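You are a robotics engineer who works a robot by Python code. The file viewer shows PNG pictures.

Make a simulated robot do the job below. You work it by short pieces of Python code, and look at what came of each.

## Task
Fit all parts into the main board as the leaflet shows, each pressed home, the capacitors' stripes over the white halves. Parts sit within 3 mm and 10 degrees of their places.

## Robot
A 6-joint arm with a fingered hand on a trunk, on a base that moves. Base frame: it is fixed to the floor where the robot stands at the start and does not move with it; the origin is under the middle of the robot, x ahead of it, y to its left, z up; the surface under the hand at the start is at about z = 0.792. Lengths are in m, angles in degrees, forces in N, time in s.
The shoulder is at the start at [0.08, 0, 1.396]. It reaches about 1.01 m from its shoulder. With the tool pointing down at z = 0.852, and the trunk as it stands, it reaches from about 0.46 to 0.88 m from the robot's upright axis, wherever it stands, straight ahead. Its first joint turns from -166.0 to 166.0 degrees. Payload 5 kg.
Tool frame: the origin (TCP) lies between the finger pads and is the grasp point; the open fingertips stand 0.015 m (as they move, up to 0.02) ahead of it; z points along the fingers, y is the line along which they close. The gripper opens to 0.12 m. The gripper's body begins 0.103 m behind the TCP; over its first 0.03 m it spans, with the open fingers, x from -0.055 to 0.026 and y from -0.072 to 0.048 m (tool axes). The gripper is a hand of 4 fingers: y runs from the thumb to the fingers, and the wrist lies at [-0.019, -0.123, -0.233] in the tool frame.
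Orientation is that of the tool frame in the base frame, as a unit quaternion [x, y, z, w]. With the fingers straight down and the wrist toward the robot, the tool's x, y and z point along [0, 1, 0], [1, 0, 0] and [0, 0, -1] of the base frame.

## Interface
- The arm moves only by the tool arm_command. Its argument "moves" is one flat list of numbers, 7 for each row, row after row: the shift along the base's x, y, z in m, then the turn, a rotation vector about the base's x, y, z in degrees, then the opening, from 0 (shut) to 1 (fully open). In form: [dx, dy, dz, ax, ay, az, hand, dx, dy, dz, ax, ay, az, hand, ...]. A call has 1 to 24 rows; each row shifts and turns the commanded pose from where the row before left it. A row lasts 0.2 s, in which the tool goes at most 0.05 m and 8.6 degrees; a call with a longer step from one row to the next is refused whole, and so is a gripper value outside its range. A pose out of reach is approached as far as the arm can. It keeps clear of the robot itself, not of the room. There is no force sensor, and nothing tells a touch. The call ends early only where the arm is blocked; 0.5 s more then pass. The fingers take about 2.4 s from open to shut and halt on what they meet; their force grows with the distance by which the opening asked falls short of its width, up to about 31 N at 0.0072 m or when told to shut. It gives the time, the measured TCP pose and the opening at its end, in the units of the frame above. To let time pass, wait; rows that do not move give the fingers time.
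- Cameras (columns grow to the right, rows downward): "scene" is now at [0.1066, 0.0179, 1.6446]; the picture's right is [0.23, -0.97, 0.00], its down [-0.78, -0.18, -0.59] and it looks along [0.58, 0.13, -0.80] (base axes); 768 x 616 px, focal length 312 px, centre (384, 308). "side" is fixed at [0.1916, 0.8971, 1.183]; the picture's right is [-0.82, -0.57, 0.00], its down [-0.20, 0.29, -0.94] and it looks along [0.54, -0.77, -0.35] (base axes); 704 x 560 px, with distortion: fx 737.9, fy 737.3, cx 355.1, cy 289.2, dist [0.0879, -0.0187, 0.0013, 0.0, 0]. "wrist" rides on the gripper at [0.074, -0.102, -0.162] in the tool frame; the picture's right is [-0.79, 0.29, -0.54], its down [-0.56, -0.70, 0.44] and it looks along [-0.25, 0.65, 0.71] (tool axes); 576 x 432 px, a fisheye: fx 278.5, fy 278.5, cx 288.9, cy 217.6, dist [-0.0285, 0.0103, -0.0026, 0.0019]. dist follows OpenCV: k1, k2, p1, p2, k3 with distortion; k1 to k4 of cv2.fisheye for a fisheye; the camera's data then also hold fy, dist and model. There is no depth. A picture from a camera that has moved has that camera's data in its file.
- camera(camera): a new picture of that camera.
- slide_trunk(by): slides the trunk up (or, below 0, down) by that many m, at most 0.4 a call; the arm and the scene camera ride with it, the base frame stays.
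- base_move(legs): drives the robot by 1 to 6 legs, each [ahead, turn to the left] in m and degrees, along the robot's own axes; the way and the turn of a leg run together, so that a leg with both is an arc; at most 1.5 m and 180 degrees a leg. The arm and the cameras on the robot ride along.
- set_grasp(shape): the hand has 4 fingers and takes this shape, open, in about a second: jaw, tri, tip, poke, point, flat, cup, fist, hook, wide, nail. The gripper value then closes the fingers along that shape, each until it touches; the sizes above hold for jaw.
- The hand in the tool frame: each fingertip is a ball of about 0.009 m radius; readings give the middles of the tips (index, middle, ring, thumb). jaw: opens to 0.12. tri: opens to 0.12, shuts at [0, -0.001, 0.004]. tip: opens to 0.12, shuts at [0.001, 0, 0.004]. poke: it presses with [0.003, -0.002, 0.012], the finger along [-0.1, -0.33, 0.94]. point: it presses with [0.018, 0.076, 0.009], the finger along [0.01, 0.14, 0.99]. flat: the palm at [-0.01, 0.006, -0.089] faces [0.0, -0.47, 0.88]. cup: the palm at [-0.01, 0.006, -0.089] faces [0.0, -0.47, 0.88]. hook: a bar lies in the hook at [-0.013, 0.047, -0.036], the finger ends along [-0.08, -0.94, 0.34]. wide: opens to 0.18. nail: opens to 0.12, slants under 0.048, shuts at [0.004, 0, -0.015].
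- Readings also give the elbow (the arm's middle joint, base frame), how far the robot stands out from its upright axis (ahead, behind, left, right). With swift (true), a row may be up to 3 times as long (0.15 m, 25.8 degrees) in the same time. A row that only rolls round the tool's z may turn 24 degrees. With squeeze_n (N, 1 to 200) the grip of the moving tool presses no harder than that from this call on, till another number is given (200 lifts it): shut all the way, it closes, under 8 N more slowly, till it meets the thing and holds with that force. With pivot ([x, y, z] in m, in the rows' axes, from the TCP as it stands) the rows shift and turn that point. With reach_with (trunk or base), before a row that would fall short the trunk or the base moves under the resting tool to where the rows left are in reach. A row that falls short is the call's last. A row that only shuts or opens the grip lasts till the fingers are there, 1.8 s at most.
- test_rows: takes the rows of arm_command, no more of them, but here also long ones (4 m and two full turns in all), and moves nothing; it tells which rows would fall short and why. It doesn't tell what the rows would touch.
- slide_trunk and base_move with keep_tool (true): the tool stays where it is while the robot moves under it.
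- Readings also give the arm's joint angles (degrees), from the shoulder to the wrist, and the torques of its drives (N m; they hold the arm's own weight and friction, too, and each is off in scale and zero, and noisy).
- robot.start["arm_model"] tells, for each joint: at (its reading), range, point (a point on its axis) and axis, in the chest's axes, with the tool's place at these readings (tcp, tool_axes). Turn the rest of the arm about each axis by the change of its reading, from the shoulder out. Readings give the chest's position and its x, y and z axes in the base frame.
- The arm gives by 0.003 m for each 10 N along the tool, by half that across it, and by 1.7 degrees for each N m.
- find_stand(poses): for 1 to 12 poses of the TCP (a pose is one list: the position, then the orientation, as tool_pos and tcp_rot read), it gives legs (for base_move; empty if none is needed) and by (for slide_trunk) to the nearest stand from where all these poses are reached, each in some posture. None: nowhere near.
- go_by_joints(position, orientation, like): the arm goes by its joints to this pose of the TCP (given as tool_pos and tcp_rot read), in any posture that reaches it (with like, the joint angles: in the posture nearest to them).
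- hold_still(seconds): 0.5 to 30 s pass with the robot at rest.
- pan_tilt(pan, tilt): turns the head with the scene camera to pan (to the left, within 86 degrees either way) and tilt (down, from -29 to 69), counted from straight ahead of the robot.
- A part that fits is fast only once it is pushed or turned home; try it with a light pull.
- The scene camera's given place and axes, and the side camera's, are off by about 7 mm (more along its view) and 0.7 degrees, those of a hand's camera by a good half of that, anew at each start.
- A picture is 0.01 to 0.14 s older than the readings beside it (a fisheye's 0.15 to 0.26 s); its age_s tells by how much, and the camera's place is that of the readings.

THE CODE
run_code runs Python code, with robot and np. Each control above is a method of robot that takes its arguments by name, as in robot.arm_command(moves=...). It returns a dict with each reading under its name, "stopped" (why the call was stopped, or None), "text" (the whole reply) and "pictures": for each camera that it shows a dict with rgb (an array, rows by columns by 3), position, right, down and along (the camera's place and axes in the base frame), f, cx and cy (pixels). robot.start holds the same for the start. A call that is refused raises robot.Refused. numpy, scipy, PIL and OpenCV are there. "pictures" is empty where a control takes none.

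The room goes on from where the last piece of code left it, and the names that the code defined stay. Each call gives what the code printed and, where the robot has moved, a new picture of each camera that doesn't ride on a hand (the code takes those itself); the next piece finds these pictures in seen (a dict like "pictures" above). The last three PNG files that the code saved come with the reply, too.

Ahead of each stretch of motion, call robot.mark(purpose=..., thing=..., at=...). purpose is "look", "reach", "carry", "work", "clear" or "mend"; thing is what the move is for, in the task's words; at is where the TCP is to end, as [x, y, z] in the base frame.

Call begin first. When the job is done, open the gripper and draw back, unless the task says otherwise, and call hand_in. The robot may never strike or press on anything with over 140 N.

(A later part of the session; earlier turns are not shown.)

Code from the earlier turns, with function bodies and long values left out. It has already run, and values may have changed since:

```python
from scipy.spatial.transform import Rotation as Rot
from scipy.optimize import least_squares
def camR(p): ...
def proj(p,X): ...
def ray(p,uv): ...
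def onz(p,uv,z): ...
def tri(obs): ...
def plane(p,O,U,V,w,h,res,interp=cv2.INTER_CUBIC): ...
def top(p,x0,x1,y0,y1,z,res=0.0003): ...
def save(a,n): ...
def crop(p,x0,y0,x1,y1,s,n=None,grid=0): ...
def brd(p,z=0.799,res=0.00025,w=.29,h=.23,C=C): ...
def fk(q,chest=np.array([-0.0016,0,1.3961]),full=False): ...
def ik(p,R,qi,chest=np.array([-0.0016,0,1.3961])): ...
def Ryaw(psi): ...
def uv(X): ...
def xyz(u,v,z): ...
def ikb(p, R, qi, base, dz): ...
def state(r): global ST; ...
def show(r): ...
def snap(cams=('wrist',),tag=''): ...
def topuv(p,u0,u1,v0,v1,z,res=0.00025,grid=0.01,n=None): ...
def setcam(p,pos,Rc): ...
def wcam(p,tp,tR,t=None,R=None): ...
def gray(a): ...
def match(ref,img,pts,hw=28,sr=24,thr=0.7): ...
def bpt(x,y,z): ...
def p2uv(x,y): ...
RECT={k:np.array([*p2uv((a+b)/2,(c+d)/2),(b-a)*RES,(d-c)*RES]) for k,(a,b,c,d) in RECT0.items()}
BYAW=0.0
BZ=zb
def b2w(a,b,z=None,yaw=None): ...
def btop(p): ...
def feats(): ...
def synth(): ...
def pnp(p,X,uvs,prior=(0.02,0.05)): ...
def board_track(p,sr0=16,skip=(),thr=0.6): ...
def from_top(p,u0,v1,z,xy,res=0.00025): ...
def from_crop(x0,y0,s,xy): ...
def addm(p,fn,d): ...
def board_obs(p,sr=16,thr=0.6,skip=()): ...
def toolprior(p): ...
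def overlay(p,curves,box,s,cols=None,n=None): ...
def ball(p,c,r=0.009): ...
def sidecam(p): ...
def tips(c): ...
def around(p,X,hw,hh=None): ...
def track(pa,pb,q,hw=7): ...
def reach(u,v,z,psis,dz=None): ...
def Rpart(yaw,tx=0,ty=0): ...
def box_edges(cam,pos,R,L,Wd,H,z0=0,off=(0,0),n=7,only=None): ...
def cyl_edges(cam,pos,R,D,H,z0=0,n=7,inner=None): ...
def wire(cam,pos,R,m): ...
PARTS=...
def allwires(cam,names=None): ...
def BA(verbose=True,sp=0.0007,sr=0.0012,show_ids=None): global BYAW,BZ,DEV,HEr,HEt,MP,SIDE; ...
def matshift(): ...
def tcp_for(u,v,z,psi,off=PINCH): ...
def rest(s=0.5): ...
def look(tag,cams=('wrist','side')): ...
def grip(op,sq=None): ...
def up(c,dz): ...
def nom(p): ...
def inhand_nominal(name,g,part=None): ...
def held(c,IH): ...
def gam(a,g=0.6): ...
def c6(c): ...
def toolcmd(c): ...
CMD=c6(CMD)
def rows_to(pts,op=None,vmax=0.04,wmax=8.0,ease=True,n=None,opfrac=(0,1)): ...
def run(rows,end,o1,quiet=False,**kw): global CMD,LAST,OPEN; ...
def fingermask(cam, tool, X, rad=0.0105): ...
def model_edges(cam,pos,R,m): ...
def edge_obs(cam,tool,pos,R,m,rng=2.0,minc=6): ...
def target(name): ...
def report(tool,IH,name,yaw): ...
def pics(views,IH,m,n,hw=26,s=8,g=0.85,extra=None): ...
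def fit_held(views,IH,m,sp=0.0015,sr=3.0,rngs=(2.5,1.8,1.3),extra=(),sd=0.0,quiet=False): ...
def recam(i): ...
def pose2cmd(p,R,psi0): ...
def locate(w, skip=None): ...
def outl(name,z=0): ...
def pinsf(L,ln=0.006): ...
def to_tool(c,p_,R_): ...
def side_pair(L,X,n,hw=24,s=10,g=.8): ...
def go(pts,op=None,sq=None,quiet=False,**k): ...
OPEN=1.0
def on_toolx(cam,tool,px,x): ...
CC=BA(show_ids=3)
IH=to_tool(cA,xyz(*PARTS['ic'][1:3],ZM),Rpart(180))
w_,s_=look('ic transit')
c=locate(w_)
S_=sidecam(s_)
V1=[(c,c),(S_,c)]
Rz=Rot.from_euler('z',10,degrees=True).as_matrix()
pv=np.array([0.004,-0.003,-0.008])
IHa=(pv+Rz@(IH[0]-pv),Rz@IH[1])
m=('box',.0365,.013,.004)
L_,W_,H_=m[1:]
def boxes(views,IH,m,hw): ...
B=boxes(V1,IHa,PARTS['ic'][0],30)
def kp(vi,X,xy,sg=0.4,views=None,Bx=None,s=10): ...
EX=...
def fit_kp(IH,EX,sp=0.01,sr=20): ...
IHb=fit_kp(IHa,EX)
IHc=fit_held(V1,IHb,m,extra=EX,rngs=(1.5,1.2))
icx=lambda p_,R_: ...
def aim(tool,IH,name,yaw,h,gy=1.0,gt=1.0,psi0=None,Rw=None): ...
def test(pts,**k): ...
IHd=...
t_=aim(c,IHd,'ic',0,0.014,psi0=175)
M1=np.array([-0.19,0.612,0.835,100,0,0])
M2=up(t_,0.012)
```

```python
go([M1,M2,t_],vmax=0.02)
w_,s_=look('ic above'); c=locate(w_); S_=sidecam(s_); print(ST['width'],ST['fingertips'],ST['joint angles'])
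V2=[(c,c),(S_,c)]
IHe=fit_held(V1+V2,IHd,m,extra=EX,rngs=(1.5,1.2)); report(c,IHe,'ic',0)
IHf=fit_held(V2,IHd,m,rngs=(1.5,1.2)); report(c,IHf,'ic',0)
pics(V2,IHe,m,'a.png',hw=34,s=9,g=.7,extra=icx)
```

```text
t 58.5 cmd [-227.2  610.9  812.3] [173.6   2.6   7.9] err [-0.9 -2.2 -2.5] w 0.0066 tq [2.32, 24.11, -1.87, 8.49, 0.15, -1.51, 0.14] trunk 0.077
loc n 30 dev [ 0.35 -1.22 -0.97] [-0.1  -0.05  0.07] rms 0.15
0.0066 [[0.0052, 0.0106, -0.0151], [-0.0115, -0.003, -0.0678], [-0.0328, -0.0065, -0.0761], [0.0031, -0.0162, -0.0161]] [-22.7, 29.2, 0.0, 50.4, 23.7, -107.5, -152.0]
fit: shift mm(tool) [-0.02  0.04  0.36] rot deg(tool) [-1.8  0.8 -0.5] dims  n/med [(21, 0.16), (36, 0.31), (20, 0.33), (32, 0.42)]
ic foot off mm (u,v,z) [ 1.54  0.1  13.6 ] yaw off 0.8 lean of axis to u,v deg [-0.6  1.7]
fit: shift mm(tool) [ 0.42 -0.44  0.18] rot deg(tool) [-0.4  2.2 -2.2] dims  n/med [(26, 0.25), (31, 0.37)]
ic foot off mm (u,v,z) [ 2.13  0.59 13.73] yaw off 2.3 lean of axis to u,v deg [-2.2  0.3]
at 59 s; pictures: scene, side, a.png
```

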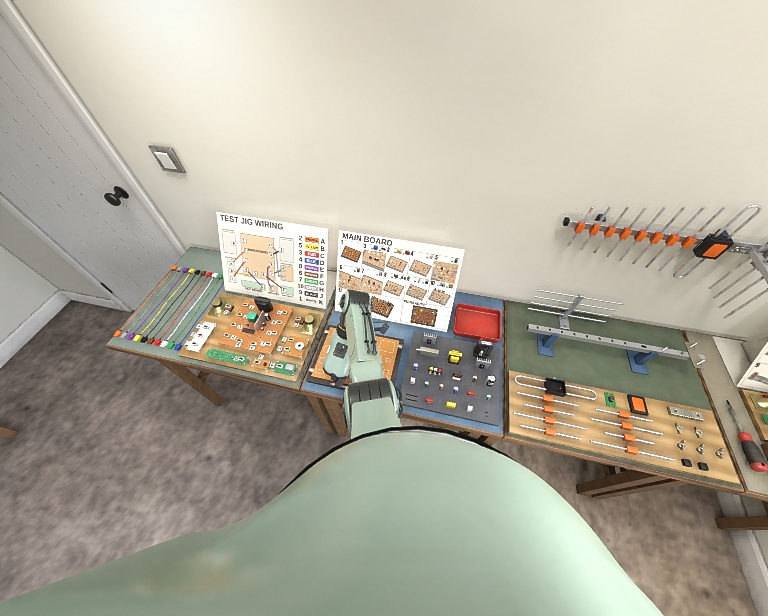

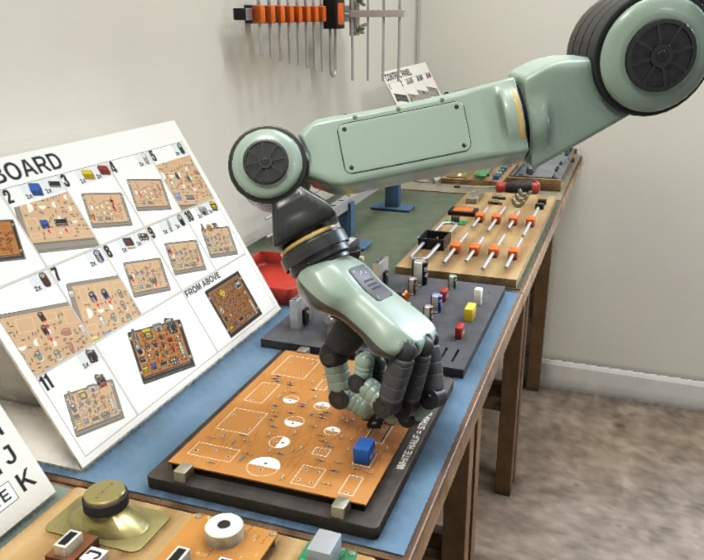

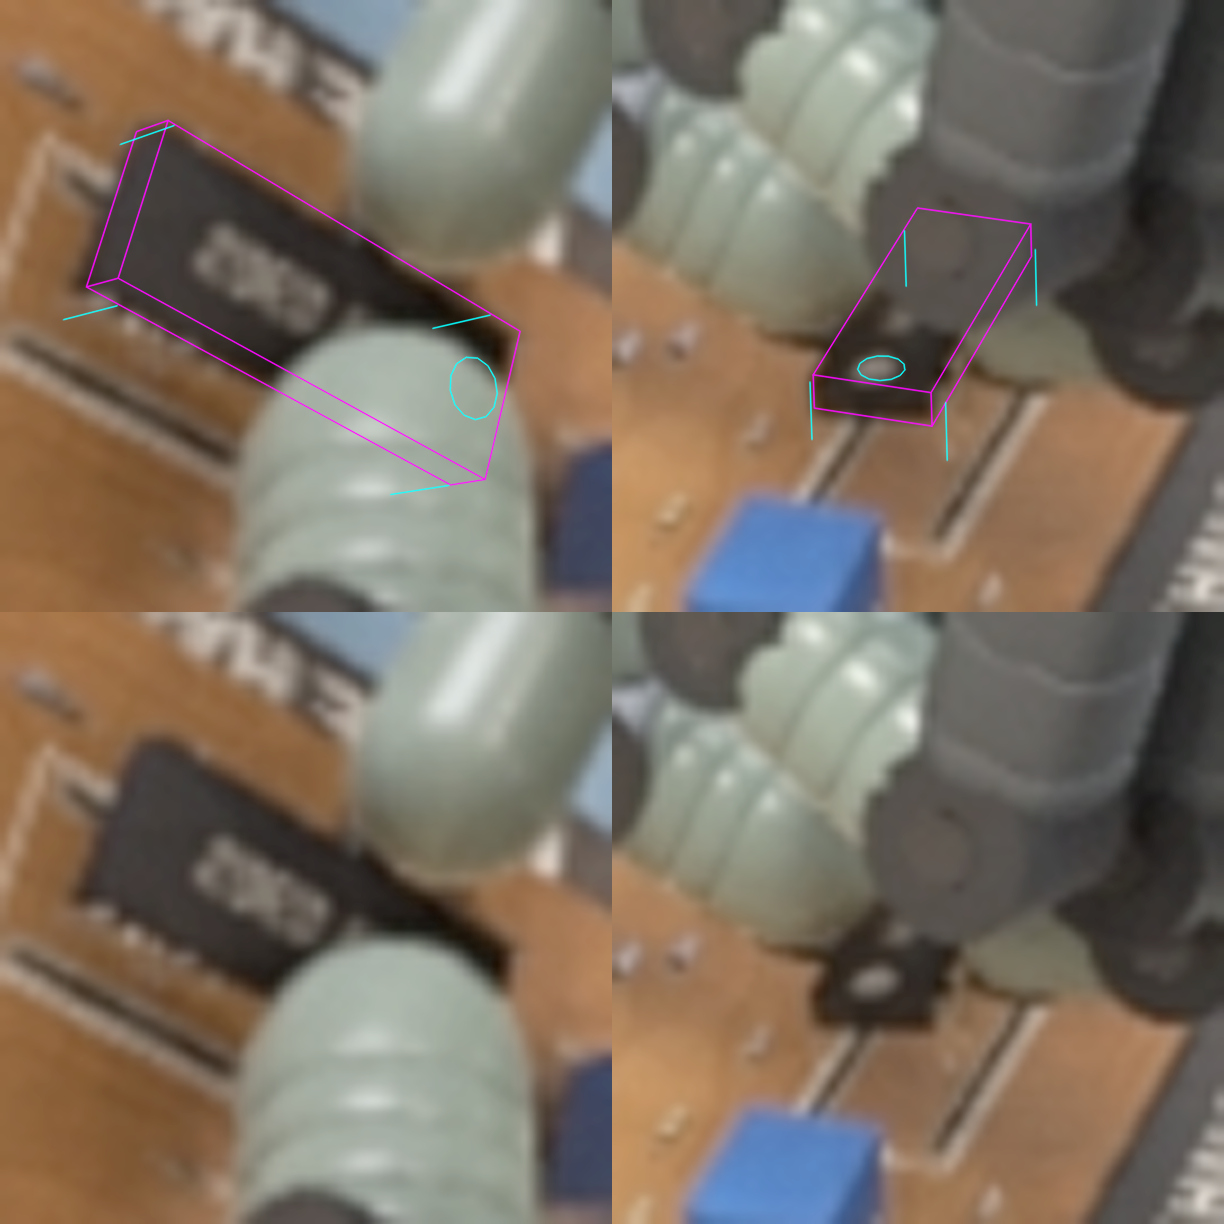

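```python
B2=boxes(V2,IHe,m,34)
k2=lambda vi,X,xy,sg: kp(vi,X,xy,sg,V2,B2,9)
EX2=[k2(0,(L_/2,-W_/2,H_),(168,120),.6),k2(0,(L_/2,-W_/2,0),(132,133),.6),k2(0,(L_/2,W_/2,0),(77,291),.6),k2(0,(-L_/2,-W_/2,H_),(515,337),.6),k2(0,(.013,0,H_),(198,250),.6),
     k2(1,(-.015,0,H_),(264,367),.3),k2(1,(-L_/2,W_/2,0),(202,413),.4),k2(1,(-L_/2,-W_/2,0),(324,420),.4)]
IHg=fit_kp(IHe,EX2); report(c,IHg,'ic',0)
IHh=fit_held(V2[:1],IHg,m,extra=EX2,rngs=(1.5,1.2)); report(c,IHh,'ic',0)
pics(V2,IHh,m,'a.png',hw=34,s=9,g=.7,extra=icx)
save(np.hstack([topuv(CC[19],-.245,-.192,.595,.628,BZ,res=.0001),topuv(CC[17],-.245,-.192,.595,.628,BZ,res=.0001)]),'b.png'); print(uv(target('ic')),RECT['ic'])
```

```text
kp res [ 0.   1.4  0.8 -0.   0.2  0.4 -0.3 -0.6 -0.7 -1.8  0.3 -0.   0.2  0.2
 -1.1 -0.1]
ic foot off mm (u,v,z) [ 2.26  0.68 13.83] yaw off 2.1 lean of axis to u,v deg [-3.   7.4]
fit: shift mm(tool) [ 0.53 -0.26 -0.16] rot deg(tool) [-2.9  1.3 -0. ] dims  n/med [(29, 0.33)]
ic foot off mm (u,v,z) [ 2.88  0.73 13.95] yaw off 2.6 lean of axis to u,v deg [-4.  10.3]
[-0.21800512  0.61218999  0.80265897] [-0.21817136  0.61222306  0.03901111  0.01811326]
at 59 s; pictures: a.png, b.png
```

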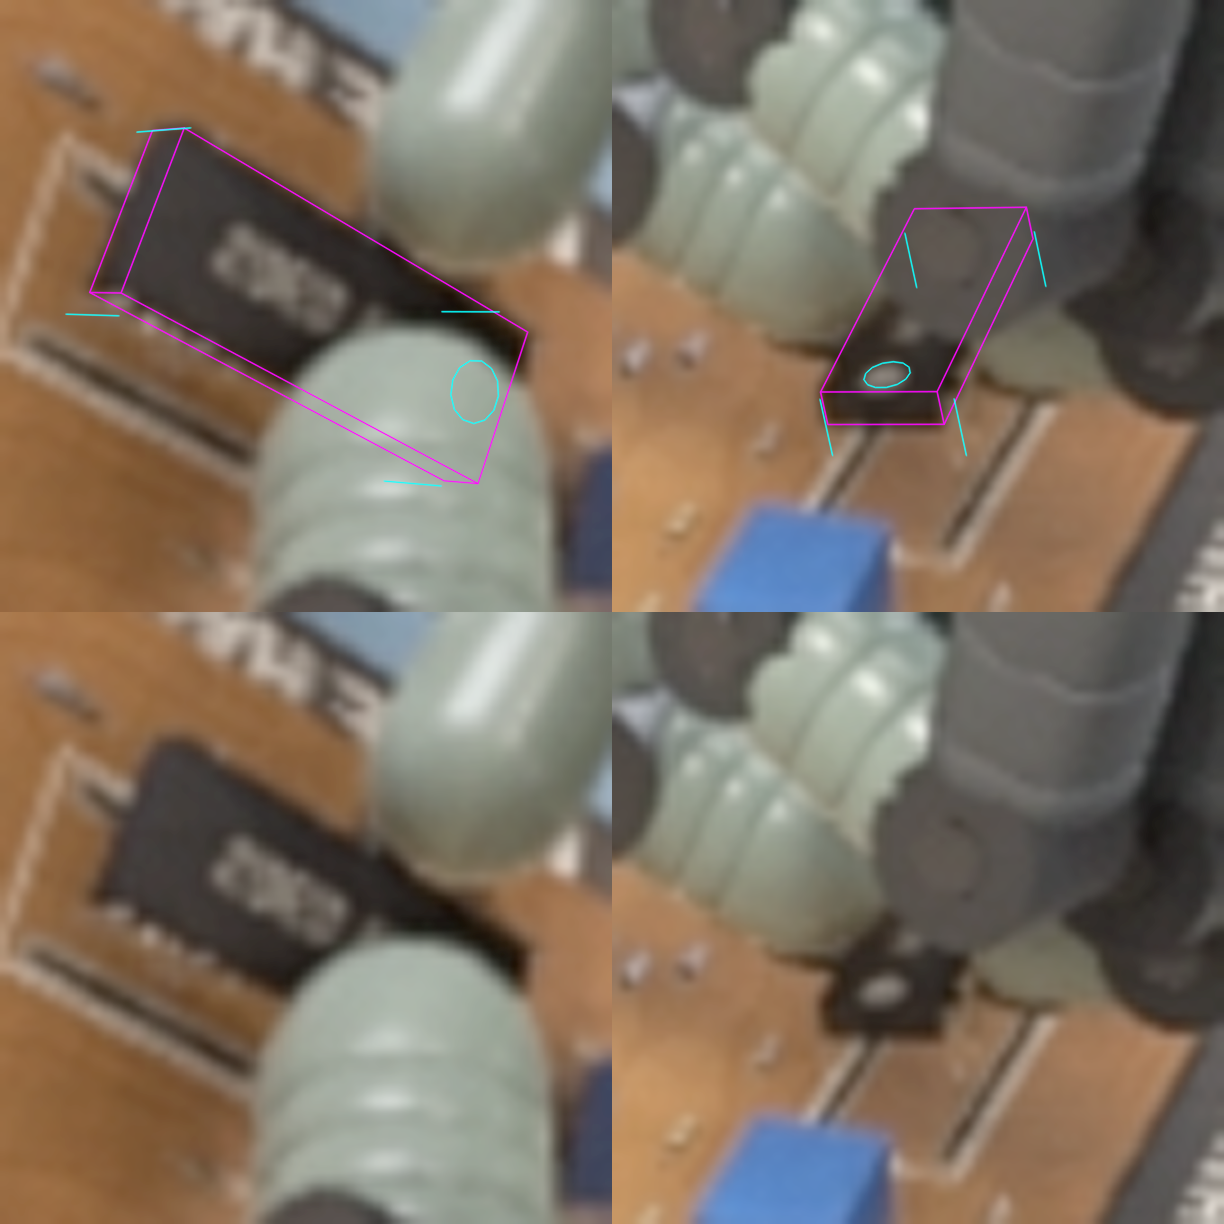

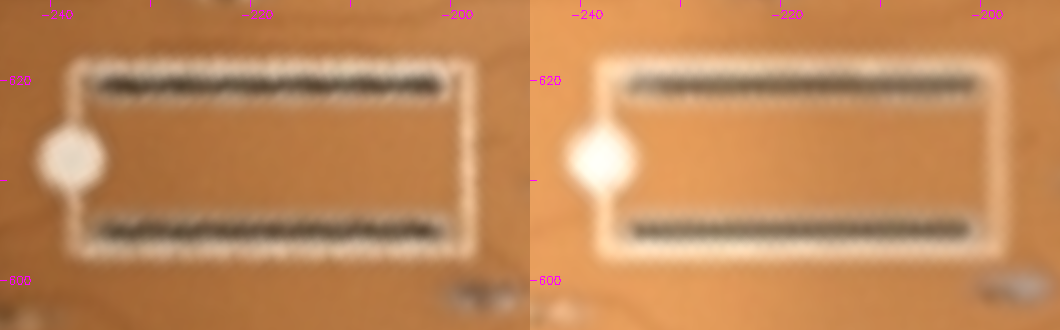

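```python
t_=aim(c,IHg,'ic',0,0.007); print(t_, test([t_,up(t_,-0.01)]))
go([t_],vmax=0.005,wmax=3)
w_,s_=look('ic low'); c=locate(w_); S_=sidecam(s_); print(ST['width'],ST['fingertips'],ST['joint angles'])
V3=[(c,c),(S_,c)]; report(c,IHg,'ic',0)
IHi=fit_held(V3[:1],IHg,m,sp=0.0007,sr=2,rngs=(1.5,1.2)); report(c,IHi,'ic',0)
icx=lambda p_,R_:[np.array([p_+R_@[a,b,.002],p_+R_@[a,b,-.0045]]) for a in (-.0165,.0165) for b in(-.00725,.00725)]+[p_+np.stack([-.015+.0025*np.cos(np.linspace(0,6.3,14)),.0025*np.sin(np.linspace(0,6.3,14)),np.full(14,H_)],1)@R_.T]
pics(V3,IHg,m,'a.png',hw=34,s=9,g=.7,extra=icx)
```

```text
[ -0.2297835    0.61129939   0.80566605 172.16925164  10.34418008
  10.63247355] every row is in reach
t 60.0 cmd [-229.8  611.3  805.7] [172.2  10.3  10.6] err [-1.1 -2.1 -1. ] w 0.0066 tq [2.73, 20.93, -1.93, 9.11, 0.16, -1.05, 0.02] trunk 0.077
loc n 29 dev [-0.61 -1.23 -0.66] [0.12 0.02 0.15] rms 0.16
0.0066 [[0.0052, 0.0106, -0.0151], [-0.0115, -0.003, -0.0678], [-0.0328, -0.0065, -0.0761], [0.0031, -0.0162, -0.0161]] [-22.9, 22.0, 0.0, 63.1, 23.9, -104.0, -151.3]
ic foot off mm (u,v,z) [-0.95 -0.01  7.31] yaw off 0.1 lean of axis to u,v deg [ 0.1 -0.2]
fit: shift mm(tool) [ 0.6  -0.26  0.06] rot deg(tool) [-0.9 -1.  -0.4] dims  n/med [(34, 0.18)]
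ic foot off mm (u,v,z) [-0.39  0.15  7.16] yaw off 0.8 lean of axis to u,v deg [1.1 0.5]
at 61 s; pictures: scene, side, a.png
```

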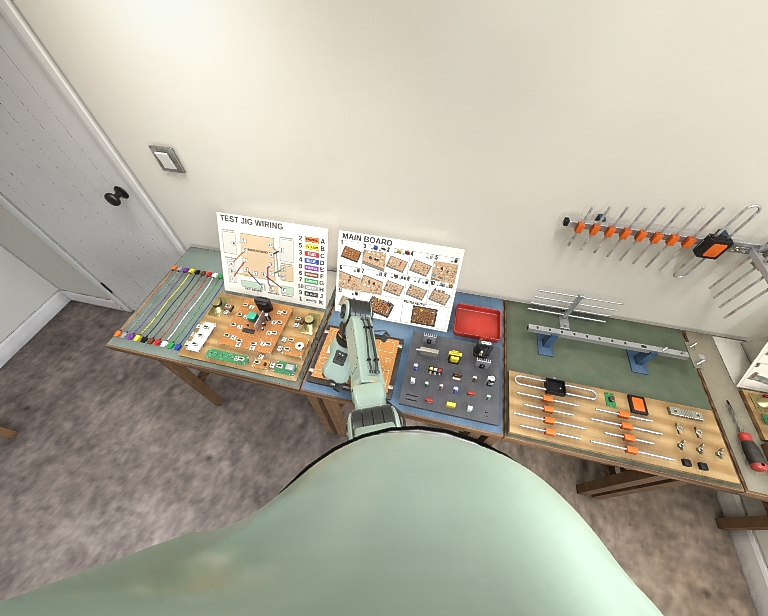

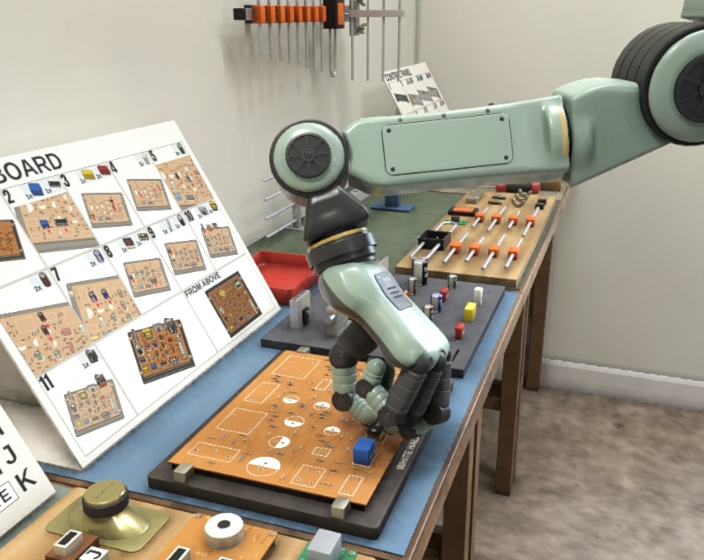

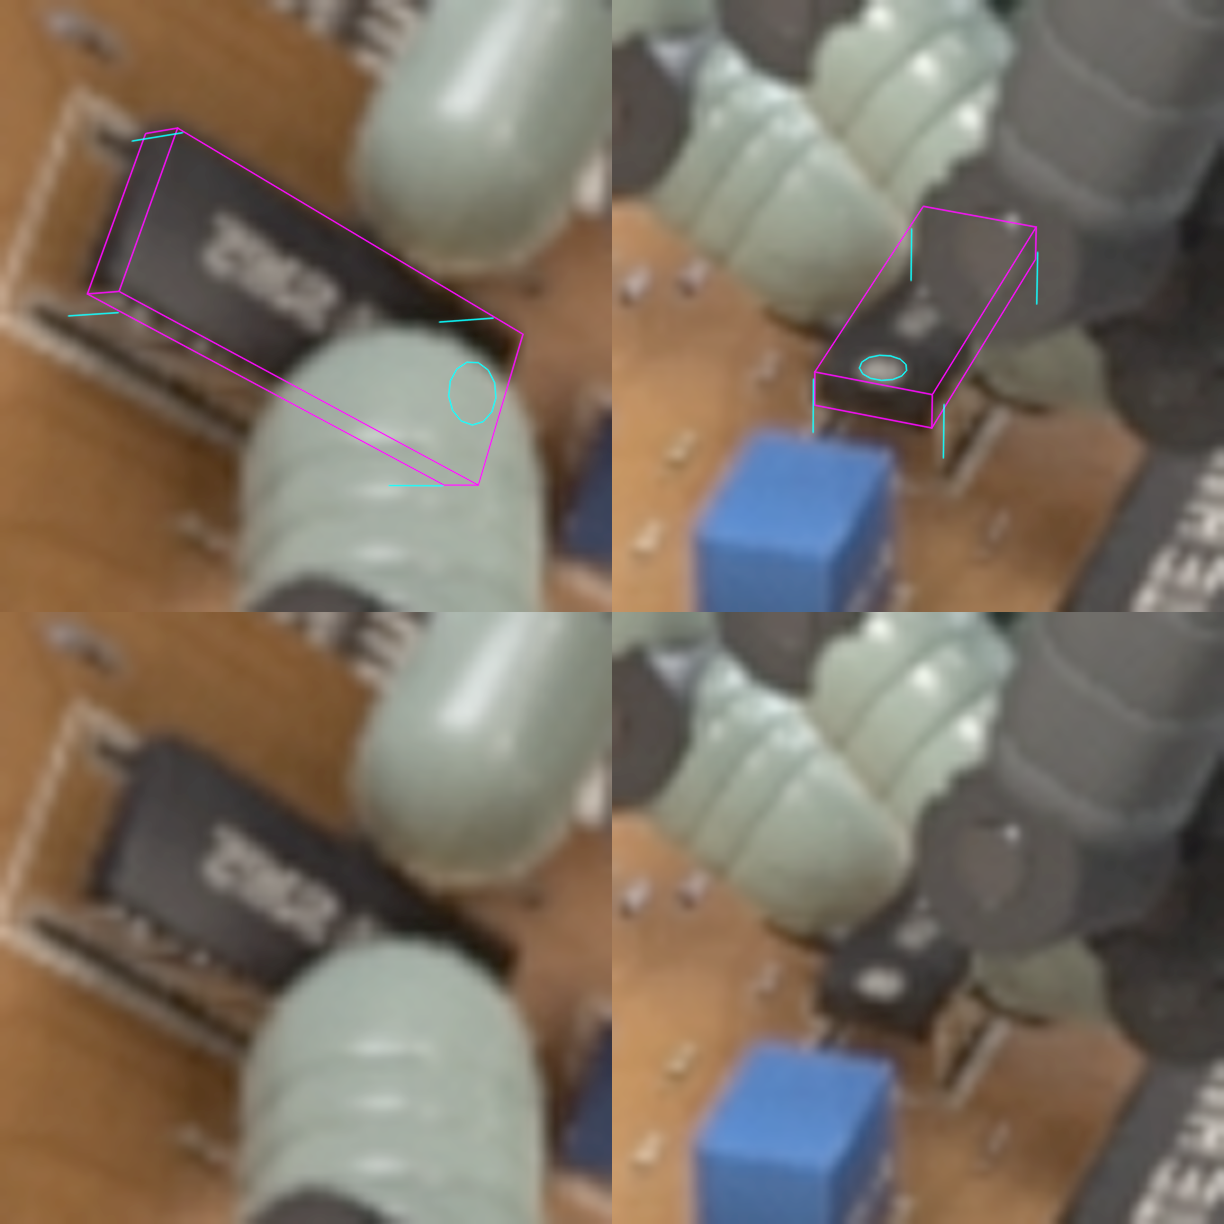

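```python
t_=CMD+[0.0006,-0.0001,-0.0085,0,0,0]
robot.mark(purpose='work',thing='chip',at=xyz(*t_[:3]).tolist())
go([CMD+[0.0006,-0.0001,-0.0015,0,0,0],t_],vmax=0.002)
w_,s_=look('ic in'); c=locate(w_); S_=sidecam(s_); print(ST['width'],ST['fingertips'],ST['joint torques'])
V4=[(c,c),(S_,c)]; report(c,IHi,'ic',0)
IHj=fit_held(V4[:1],IHi,m,sp=0.001,sr=3,rngs=(2,1.5,1.2)); report(c,IHj,'ic',0)
SEAT=to_tool(c,target('ic'),Rpart(BYAW))
pics(V4,SEAT,m,'a.png',hw=34,s=9,g=.6,extra=icx)
```

```text
t 61.8 cmd [-229.2  611.2  797.2] [172.2  10.3  10.6] err [-1.1 -0.1  1.7] w 0.009 tq [2.44, 17.02, -1.91, 5.95, -0.52, -0.7, 0.03] trunk 0.077
loc n 24 dev [-0.53 -1.11  2.67] [ 0.11 -0.03  0.25] rms 0.15
0.0091 [[0.0054, 0.0107, -0.0159], [-0.0115, -0.003, -0.0678], [-0.0328, -0.0065, -0.0761], [0.0035, -0.017, -0.017]] [2.3, 17.17, -1.89, 5.91, -0.49, -0.76, 0.05]
ic foot off mm (u,v,z) [0.27 0.19 2.  ] yaw off 0.9 lean of axis to u,v deg [1.1 0.5]
fit: shift mm(tool) [ 1.69 -0.71  0.09] rot deg(tool) [-0.1  5.2 -3.8] dims  n/med [(31, 0.36)]
ic foot off mm (u,v,z) [2.29 0.71 1.69] yaw off 3.8 lean of axis to u,v deg [-4.8  0.5]
at 62 s; pictures: scene, side, a.png
```

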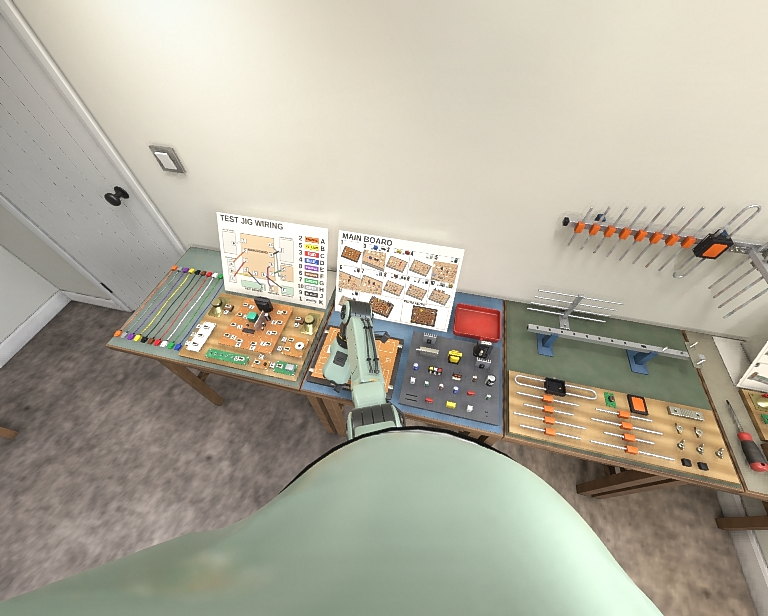

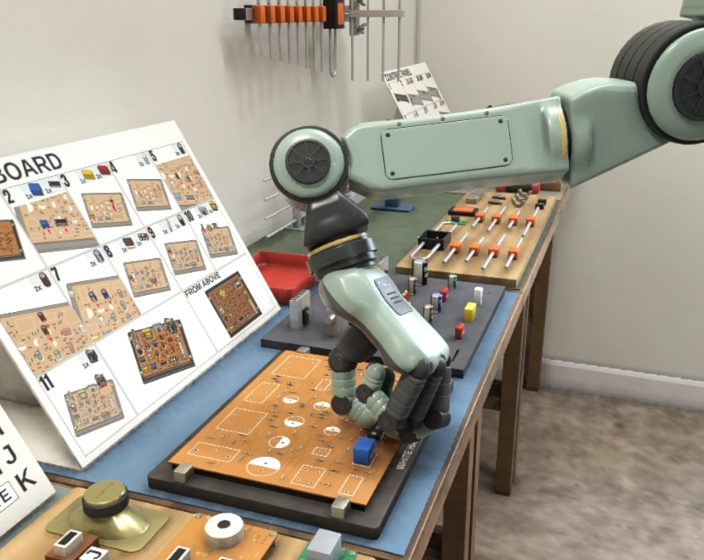

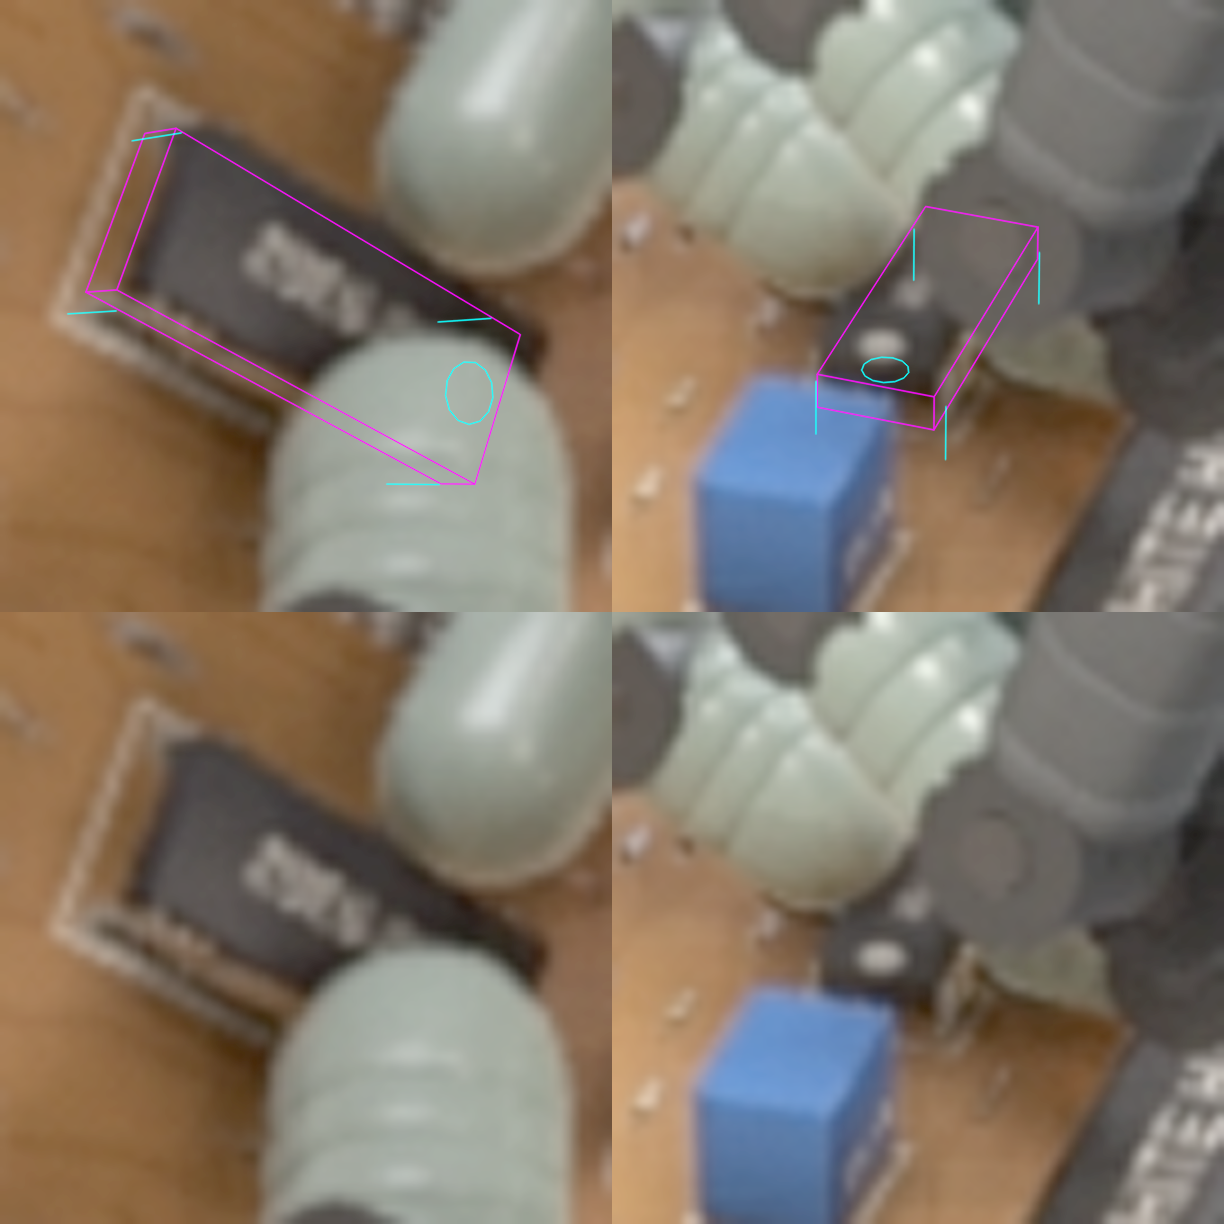

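```python
B4=boxes(V4,SEAT,m,34)
k4=lambda vi,X,xy,sg: kp(vi,X,xy,sg,V4,B4,9)
EX4=[k4(0,(L_/2,-W_/2,H_),(202,120),.6),k4(0,(L_/2,-W_/2,0),(166,129),.6),k4(0,(L_/2,W_/2,0),(122,289),.6),k4(0,(-L_/2,-W_/2,H_),(551,334),.6),k4(0,(.013,0,H_),(246,249),.6),k4(1,(-.015,0,H_),(268,345),.3)]
IHk=fit_kp(IHi,EX4,sr=6); report(c,IHk,'ic',0)
pics(V4,IHk,m,'a.png',hw=34,s=9,g=.6,extra=icx)
# wrist view of the chip before and after, same crop
save(np.hstack([gam(crop(V3[0][0],245,255,325,320,8),.6),gam(crop(V4[0][0],245,255,325,320,8),.6)]),'b.png')
```

```text
kp res [ 1.   1.   1.4  0.9 -0.3  0.7 -0.3  0.7 -1.9 -2.   0.8 -0.2]
ic foot off mm (u,v,z) [-0.56  0.24  3.37] yaw off -0.6 lean of axis to u,v deg [-0.2 -4. ]
at 62 s; pictures: a.png, b.png
```

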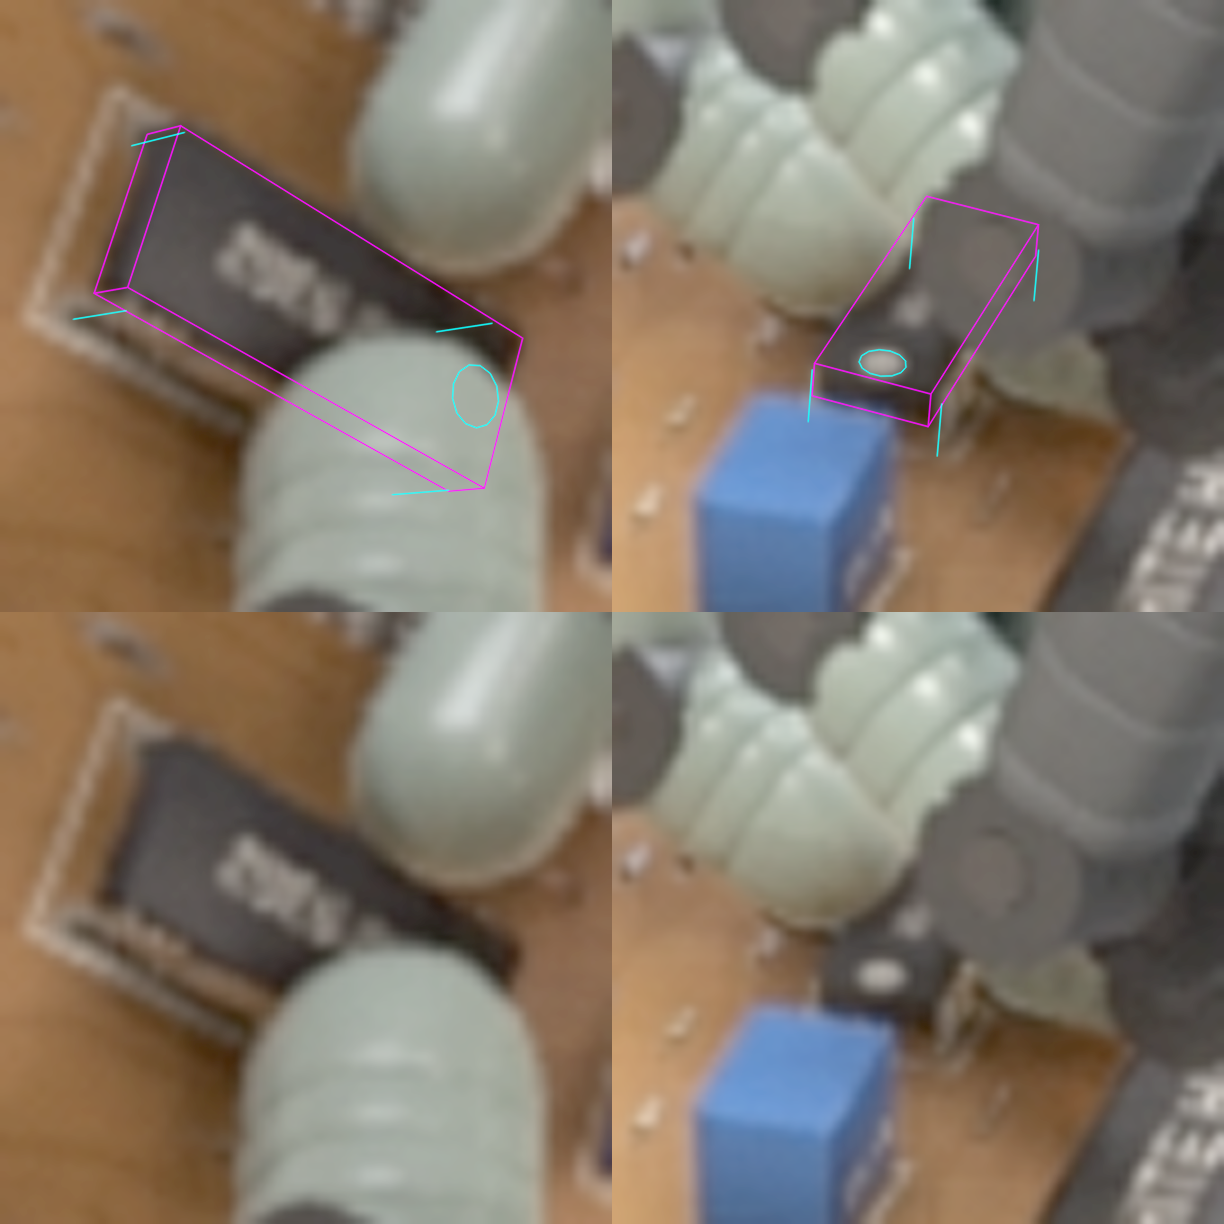

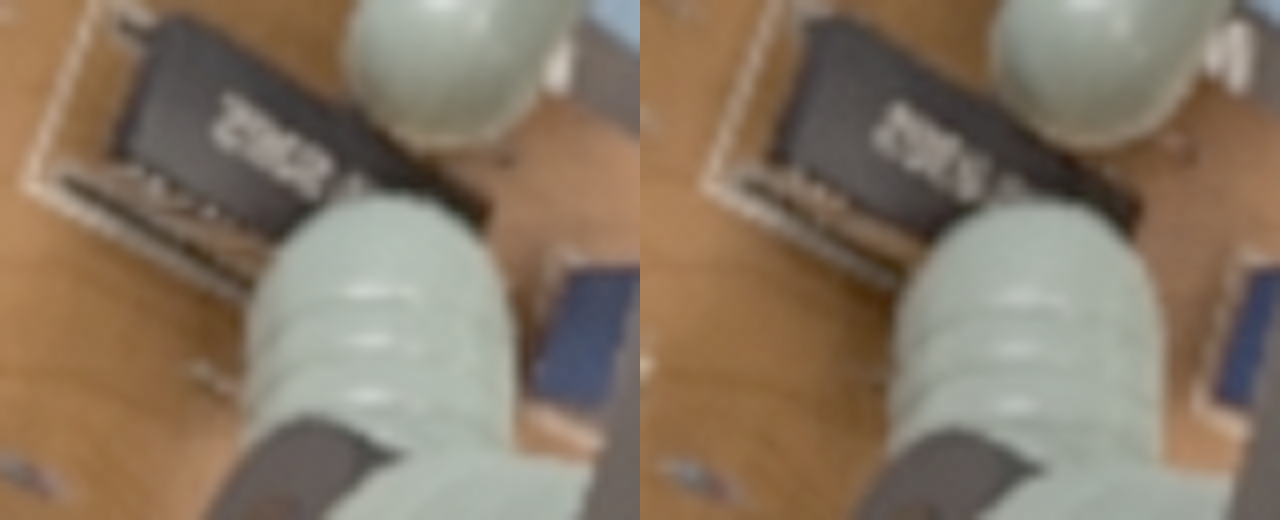

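```python
go([up(CMD,0.0028)],vmax=0.003)
grip(0.2,10)
tu=uv(target('ic'))
gp=c6(tcp_for(tu[0]+0.0004,tu[1]+0.0012,BZ+0.004+0.0008,168,[0.004,-0.001,-0.006])); print(gp,test([up(gp,0.012),up(gp,-0.009)]))
go([up(CMD,0.007),up(gp,0.011)],vmax=0.008,wmax=5)
grip(0.0,5)
w_,s_=look('ic released'); c=locate(w_); S_=sidecam(s_); print(ST['width'],ST['fingertips'])
V5=[(c,c),(S_,c)]; I=to_tool(c,*held(V4[0][1],IHk))
pics(V5,I,m,'a.png',hw=34,s=9,g=.6,extra=icx)
```

```text
t 62.7 cmd [-229.2  611.2  800. ] [172.2  10.3  10.6] err [-1.  -0.1 -0.9] w 0.0087 tq [2.7, 19.45, -2.01, 8.32, 0.04, -1.1, 0.12] trunk 0.077
t 64.2 cmd [-229.2  611.2  800. ] [172.2  10.3  10.6] err [ 0.2 -0.9  0.5] w 0.0294 tq [1.74, 19.23, -1.78, 7.14, 0.19, -1.1, 0.02] trunk 0.077
[ -0.22172562   0.61324349   0.80145897 168.           0.
   0.        ] every row is in reach
t 65.7 cmd [-221.7  613.2  812.5] [168.   0.   0.] err [-0.4 -2.1 -1.1] w 0.0249 tq [2.69, 24.34, -2.06, 8.3, 0.19, -1.62, -0.02] trunk 0.077
t 67.4 cmd [-221.7  613.2  812.5] [168.   0.   0.] err [-0.2 -2.  -1.2] w 0.0 tq [2.27, 25.25, -1.75, 8.14, 0.16, -1.47, 0.04] trunk 0.077
loc n 28 dev [-0.55 -1.61 -0.86] [ 0.17 -0.14  0.09] rms 0.15
0.0 [[0.0056, 0.0055, -0.0149], [-0.0106, -0.0052, -0.0625], [-0.0332, -0.008, -0.0724], [0.0022, -0.0104, -0.0169]]
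at 68 s; pictures: scene, side, a.png
```

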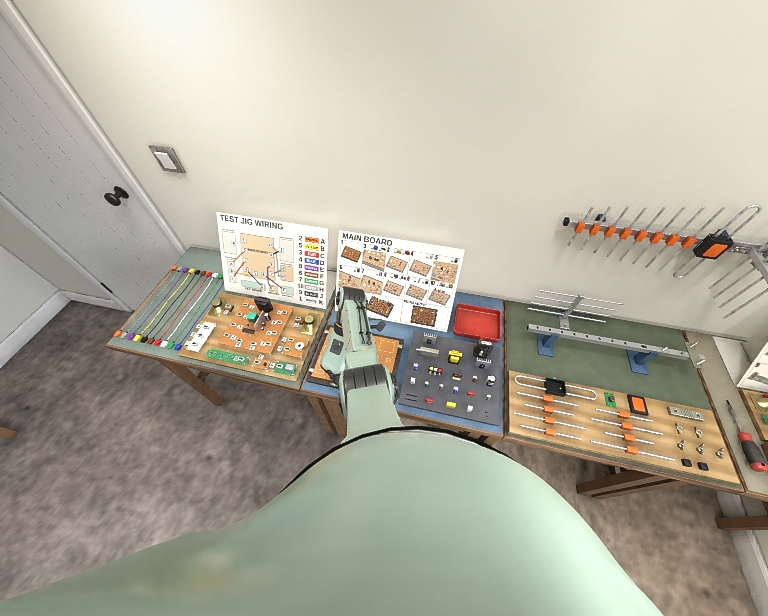

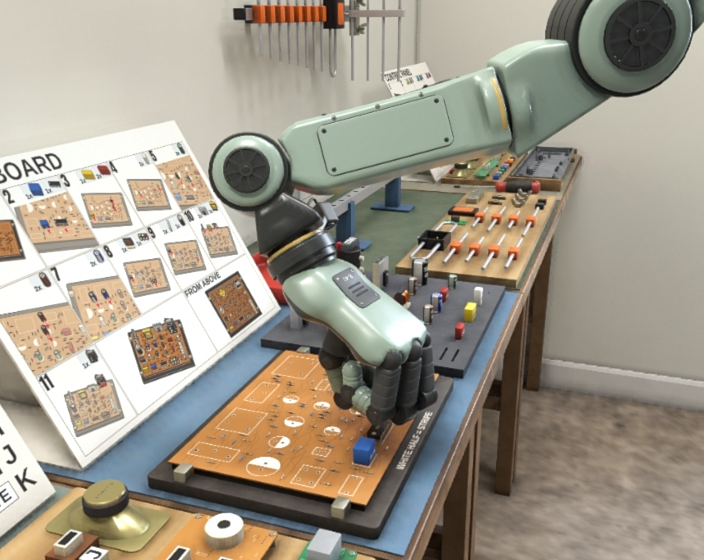

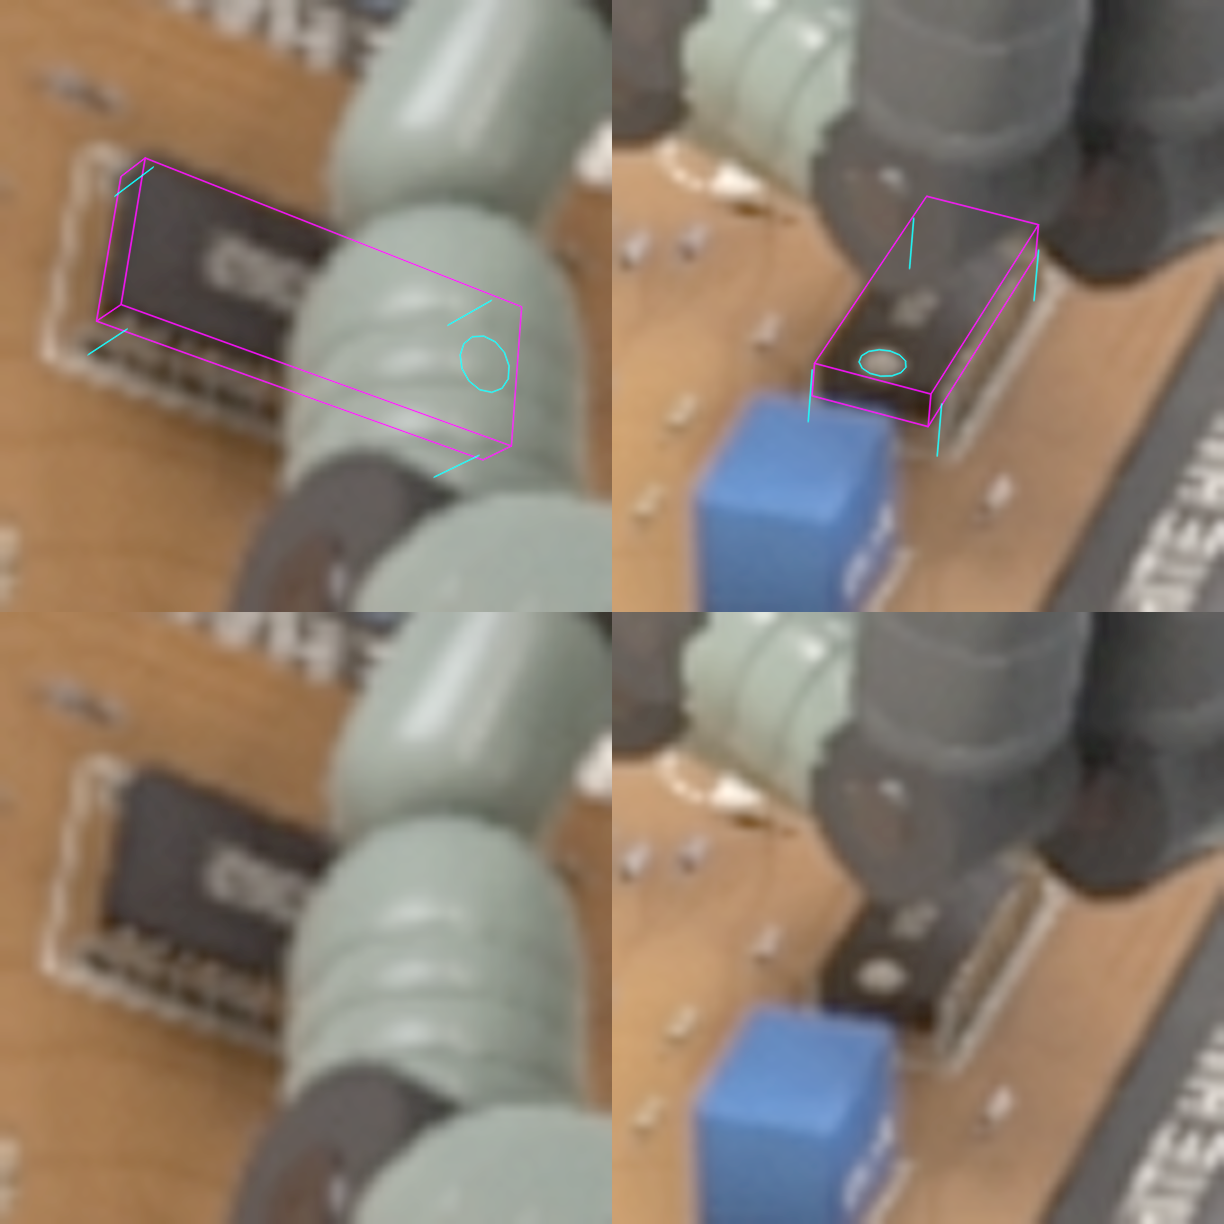

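```python
gp[1]-=0.001; gp[0]+=0.0003
go([up(gp,0.004),up(gp,-0.0065)],vmax=0.003)
w_,s_=look('ic pressed'); c=locate(w_); S_=sidecam(s_); print(ST['width'],ST['fingertips'],ST['joint torques'])
V6=[(c,c),(S_,c)]
pics(V6,to_tool(c,target('ic'),Rpart(BYAW)),m,'a.png',hw=34,s=9,g=.6,extra=icx)
```

```text
t 69.6 cmd [-221.4  612.2  795. ] [168.   0.   0.] err [-1.7 -0.1  4.4] w 0.0 tq [2.77, 20.37, -1.95, 5.73, -1.07, 0.18, -0.23] trunk 0.077
loc n 27 dev [-0.95 -1.44  4.62] [ 0.21 -0.25  0.08] rms 0.16
0.0 [[0.0066, 0.0051, -0.0161], [-0.0109, -0.0036, -0.0667], [-0.0328, -0.0059, -0.0761], [0.0022, -0.0104, -0.0169]] [3.04, 20.46, -1.82, 5.71, -0.98, 0.33, -0.25]
at 70 s; pictures: scene, side, a.png
```

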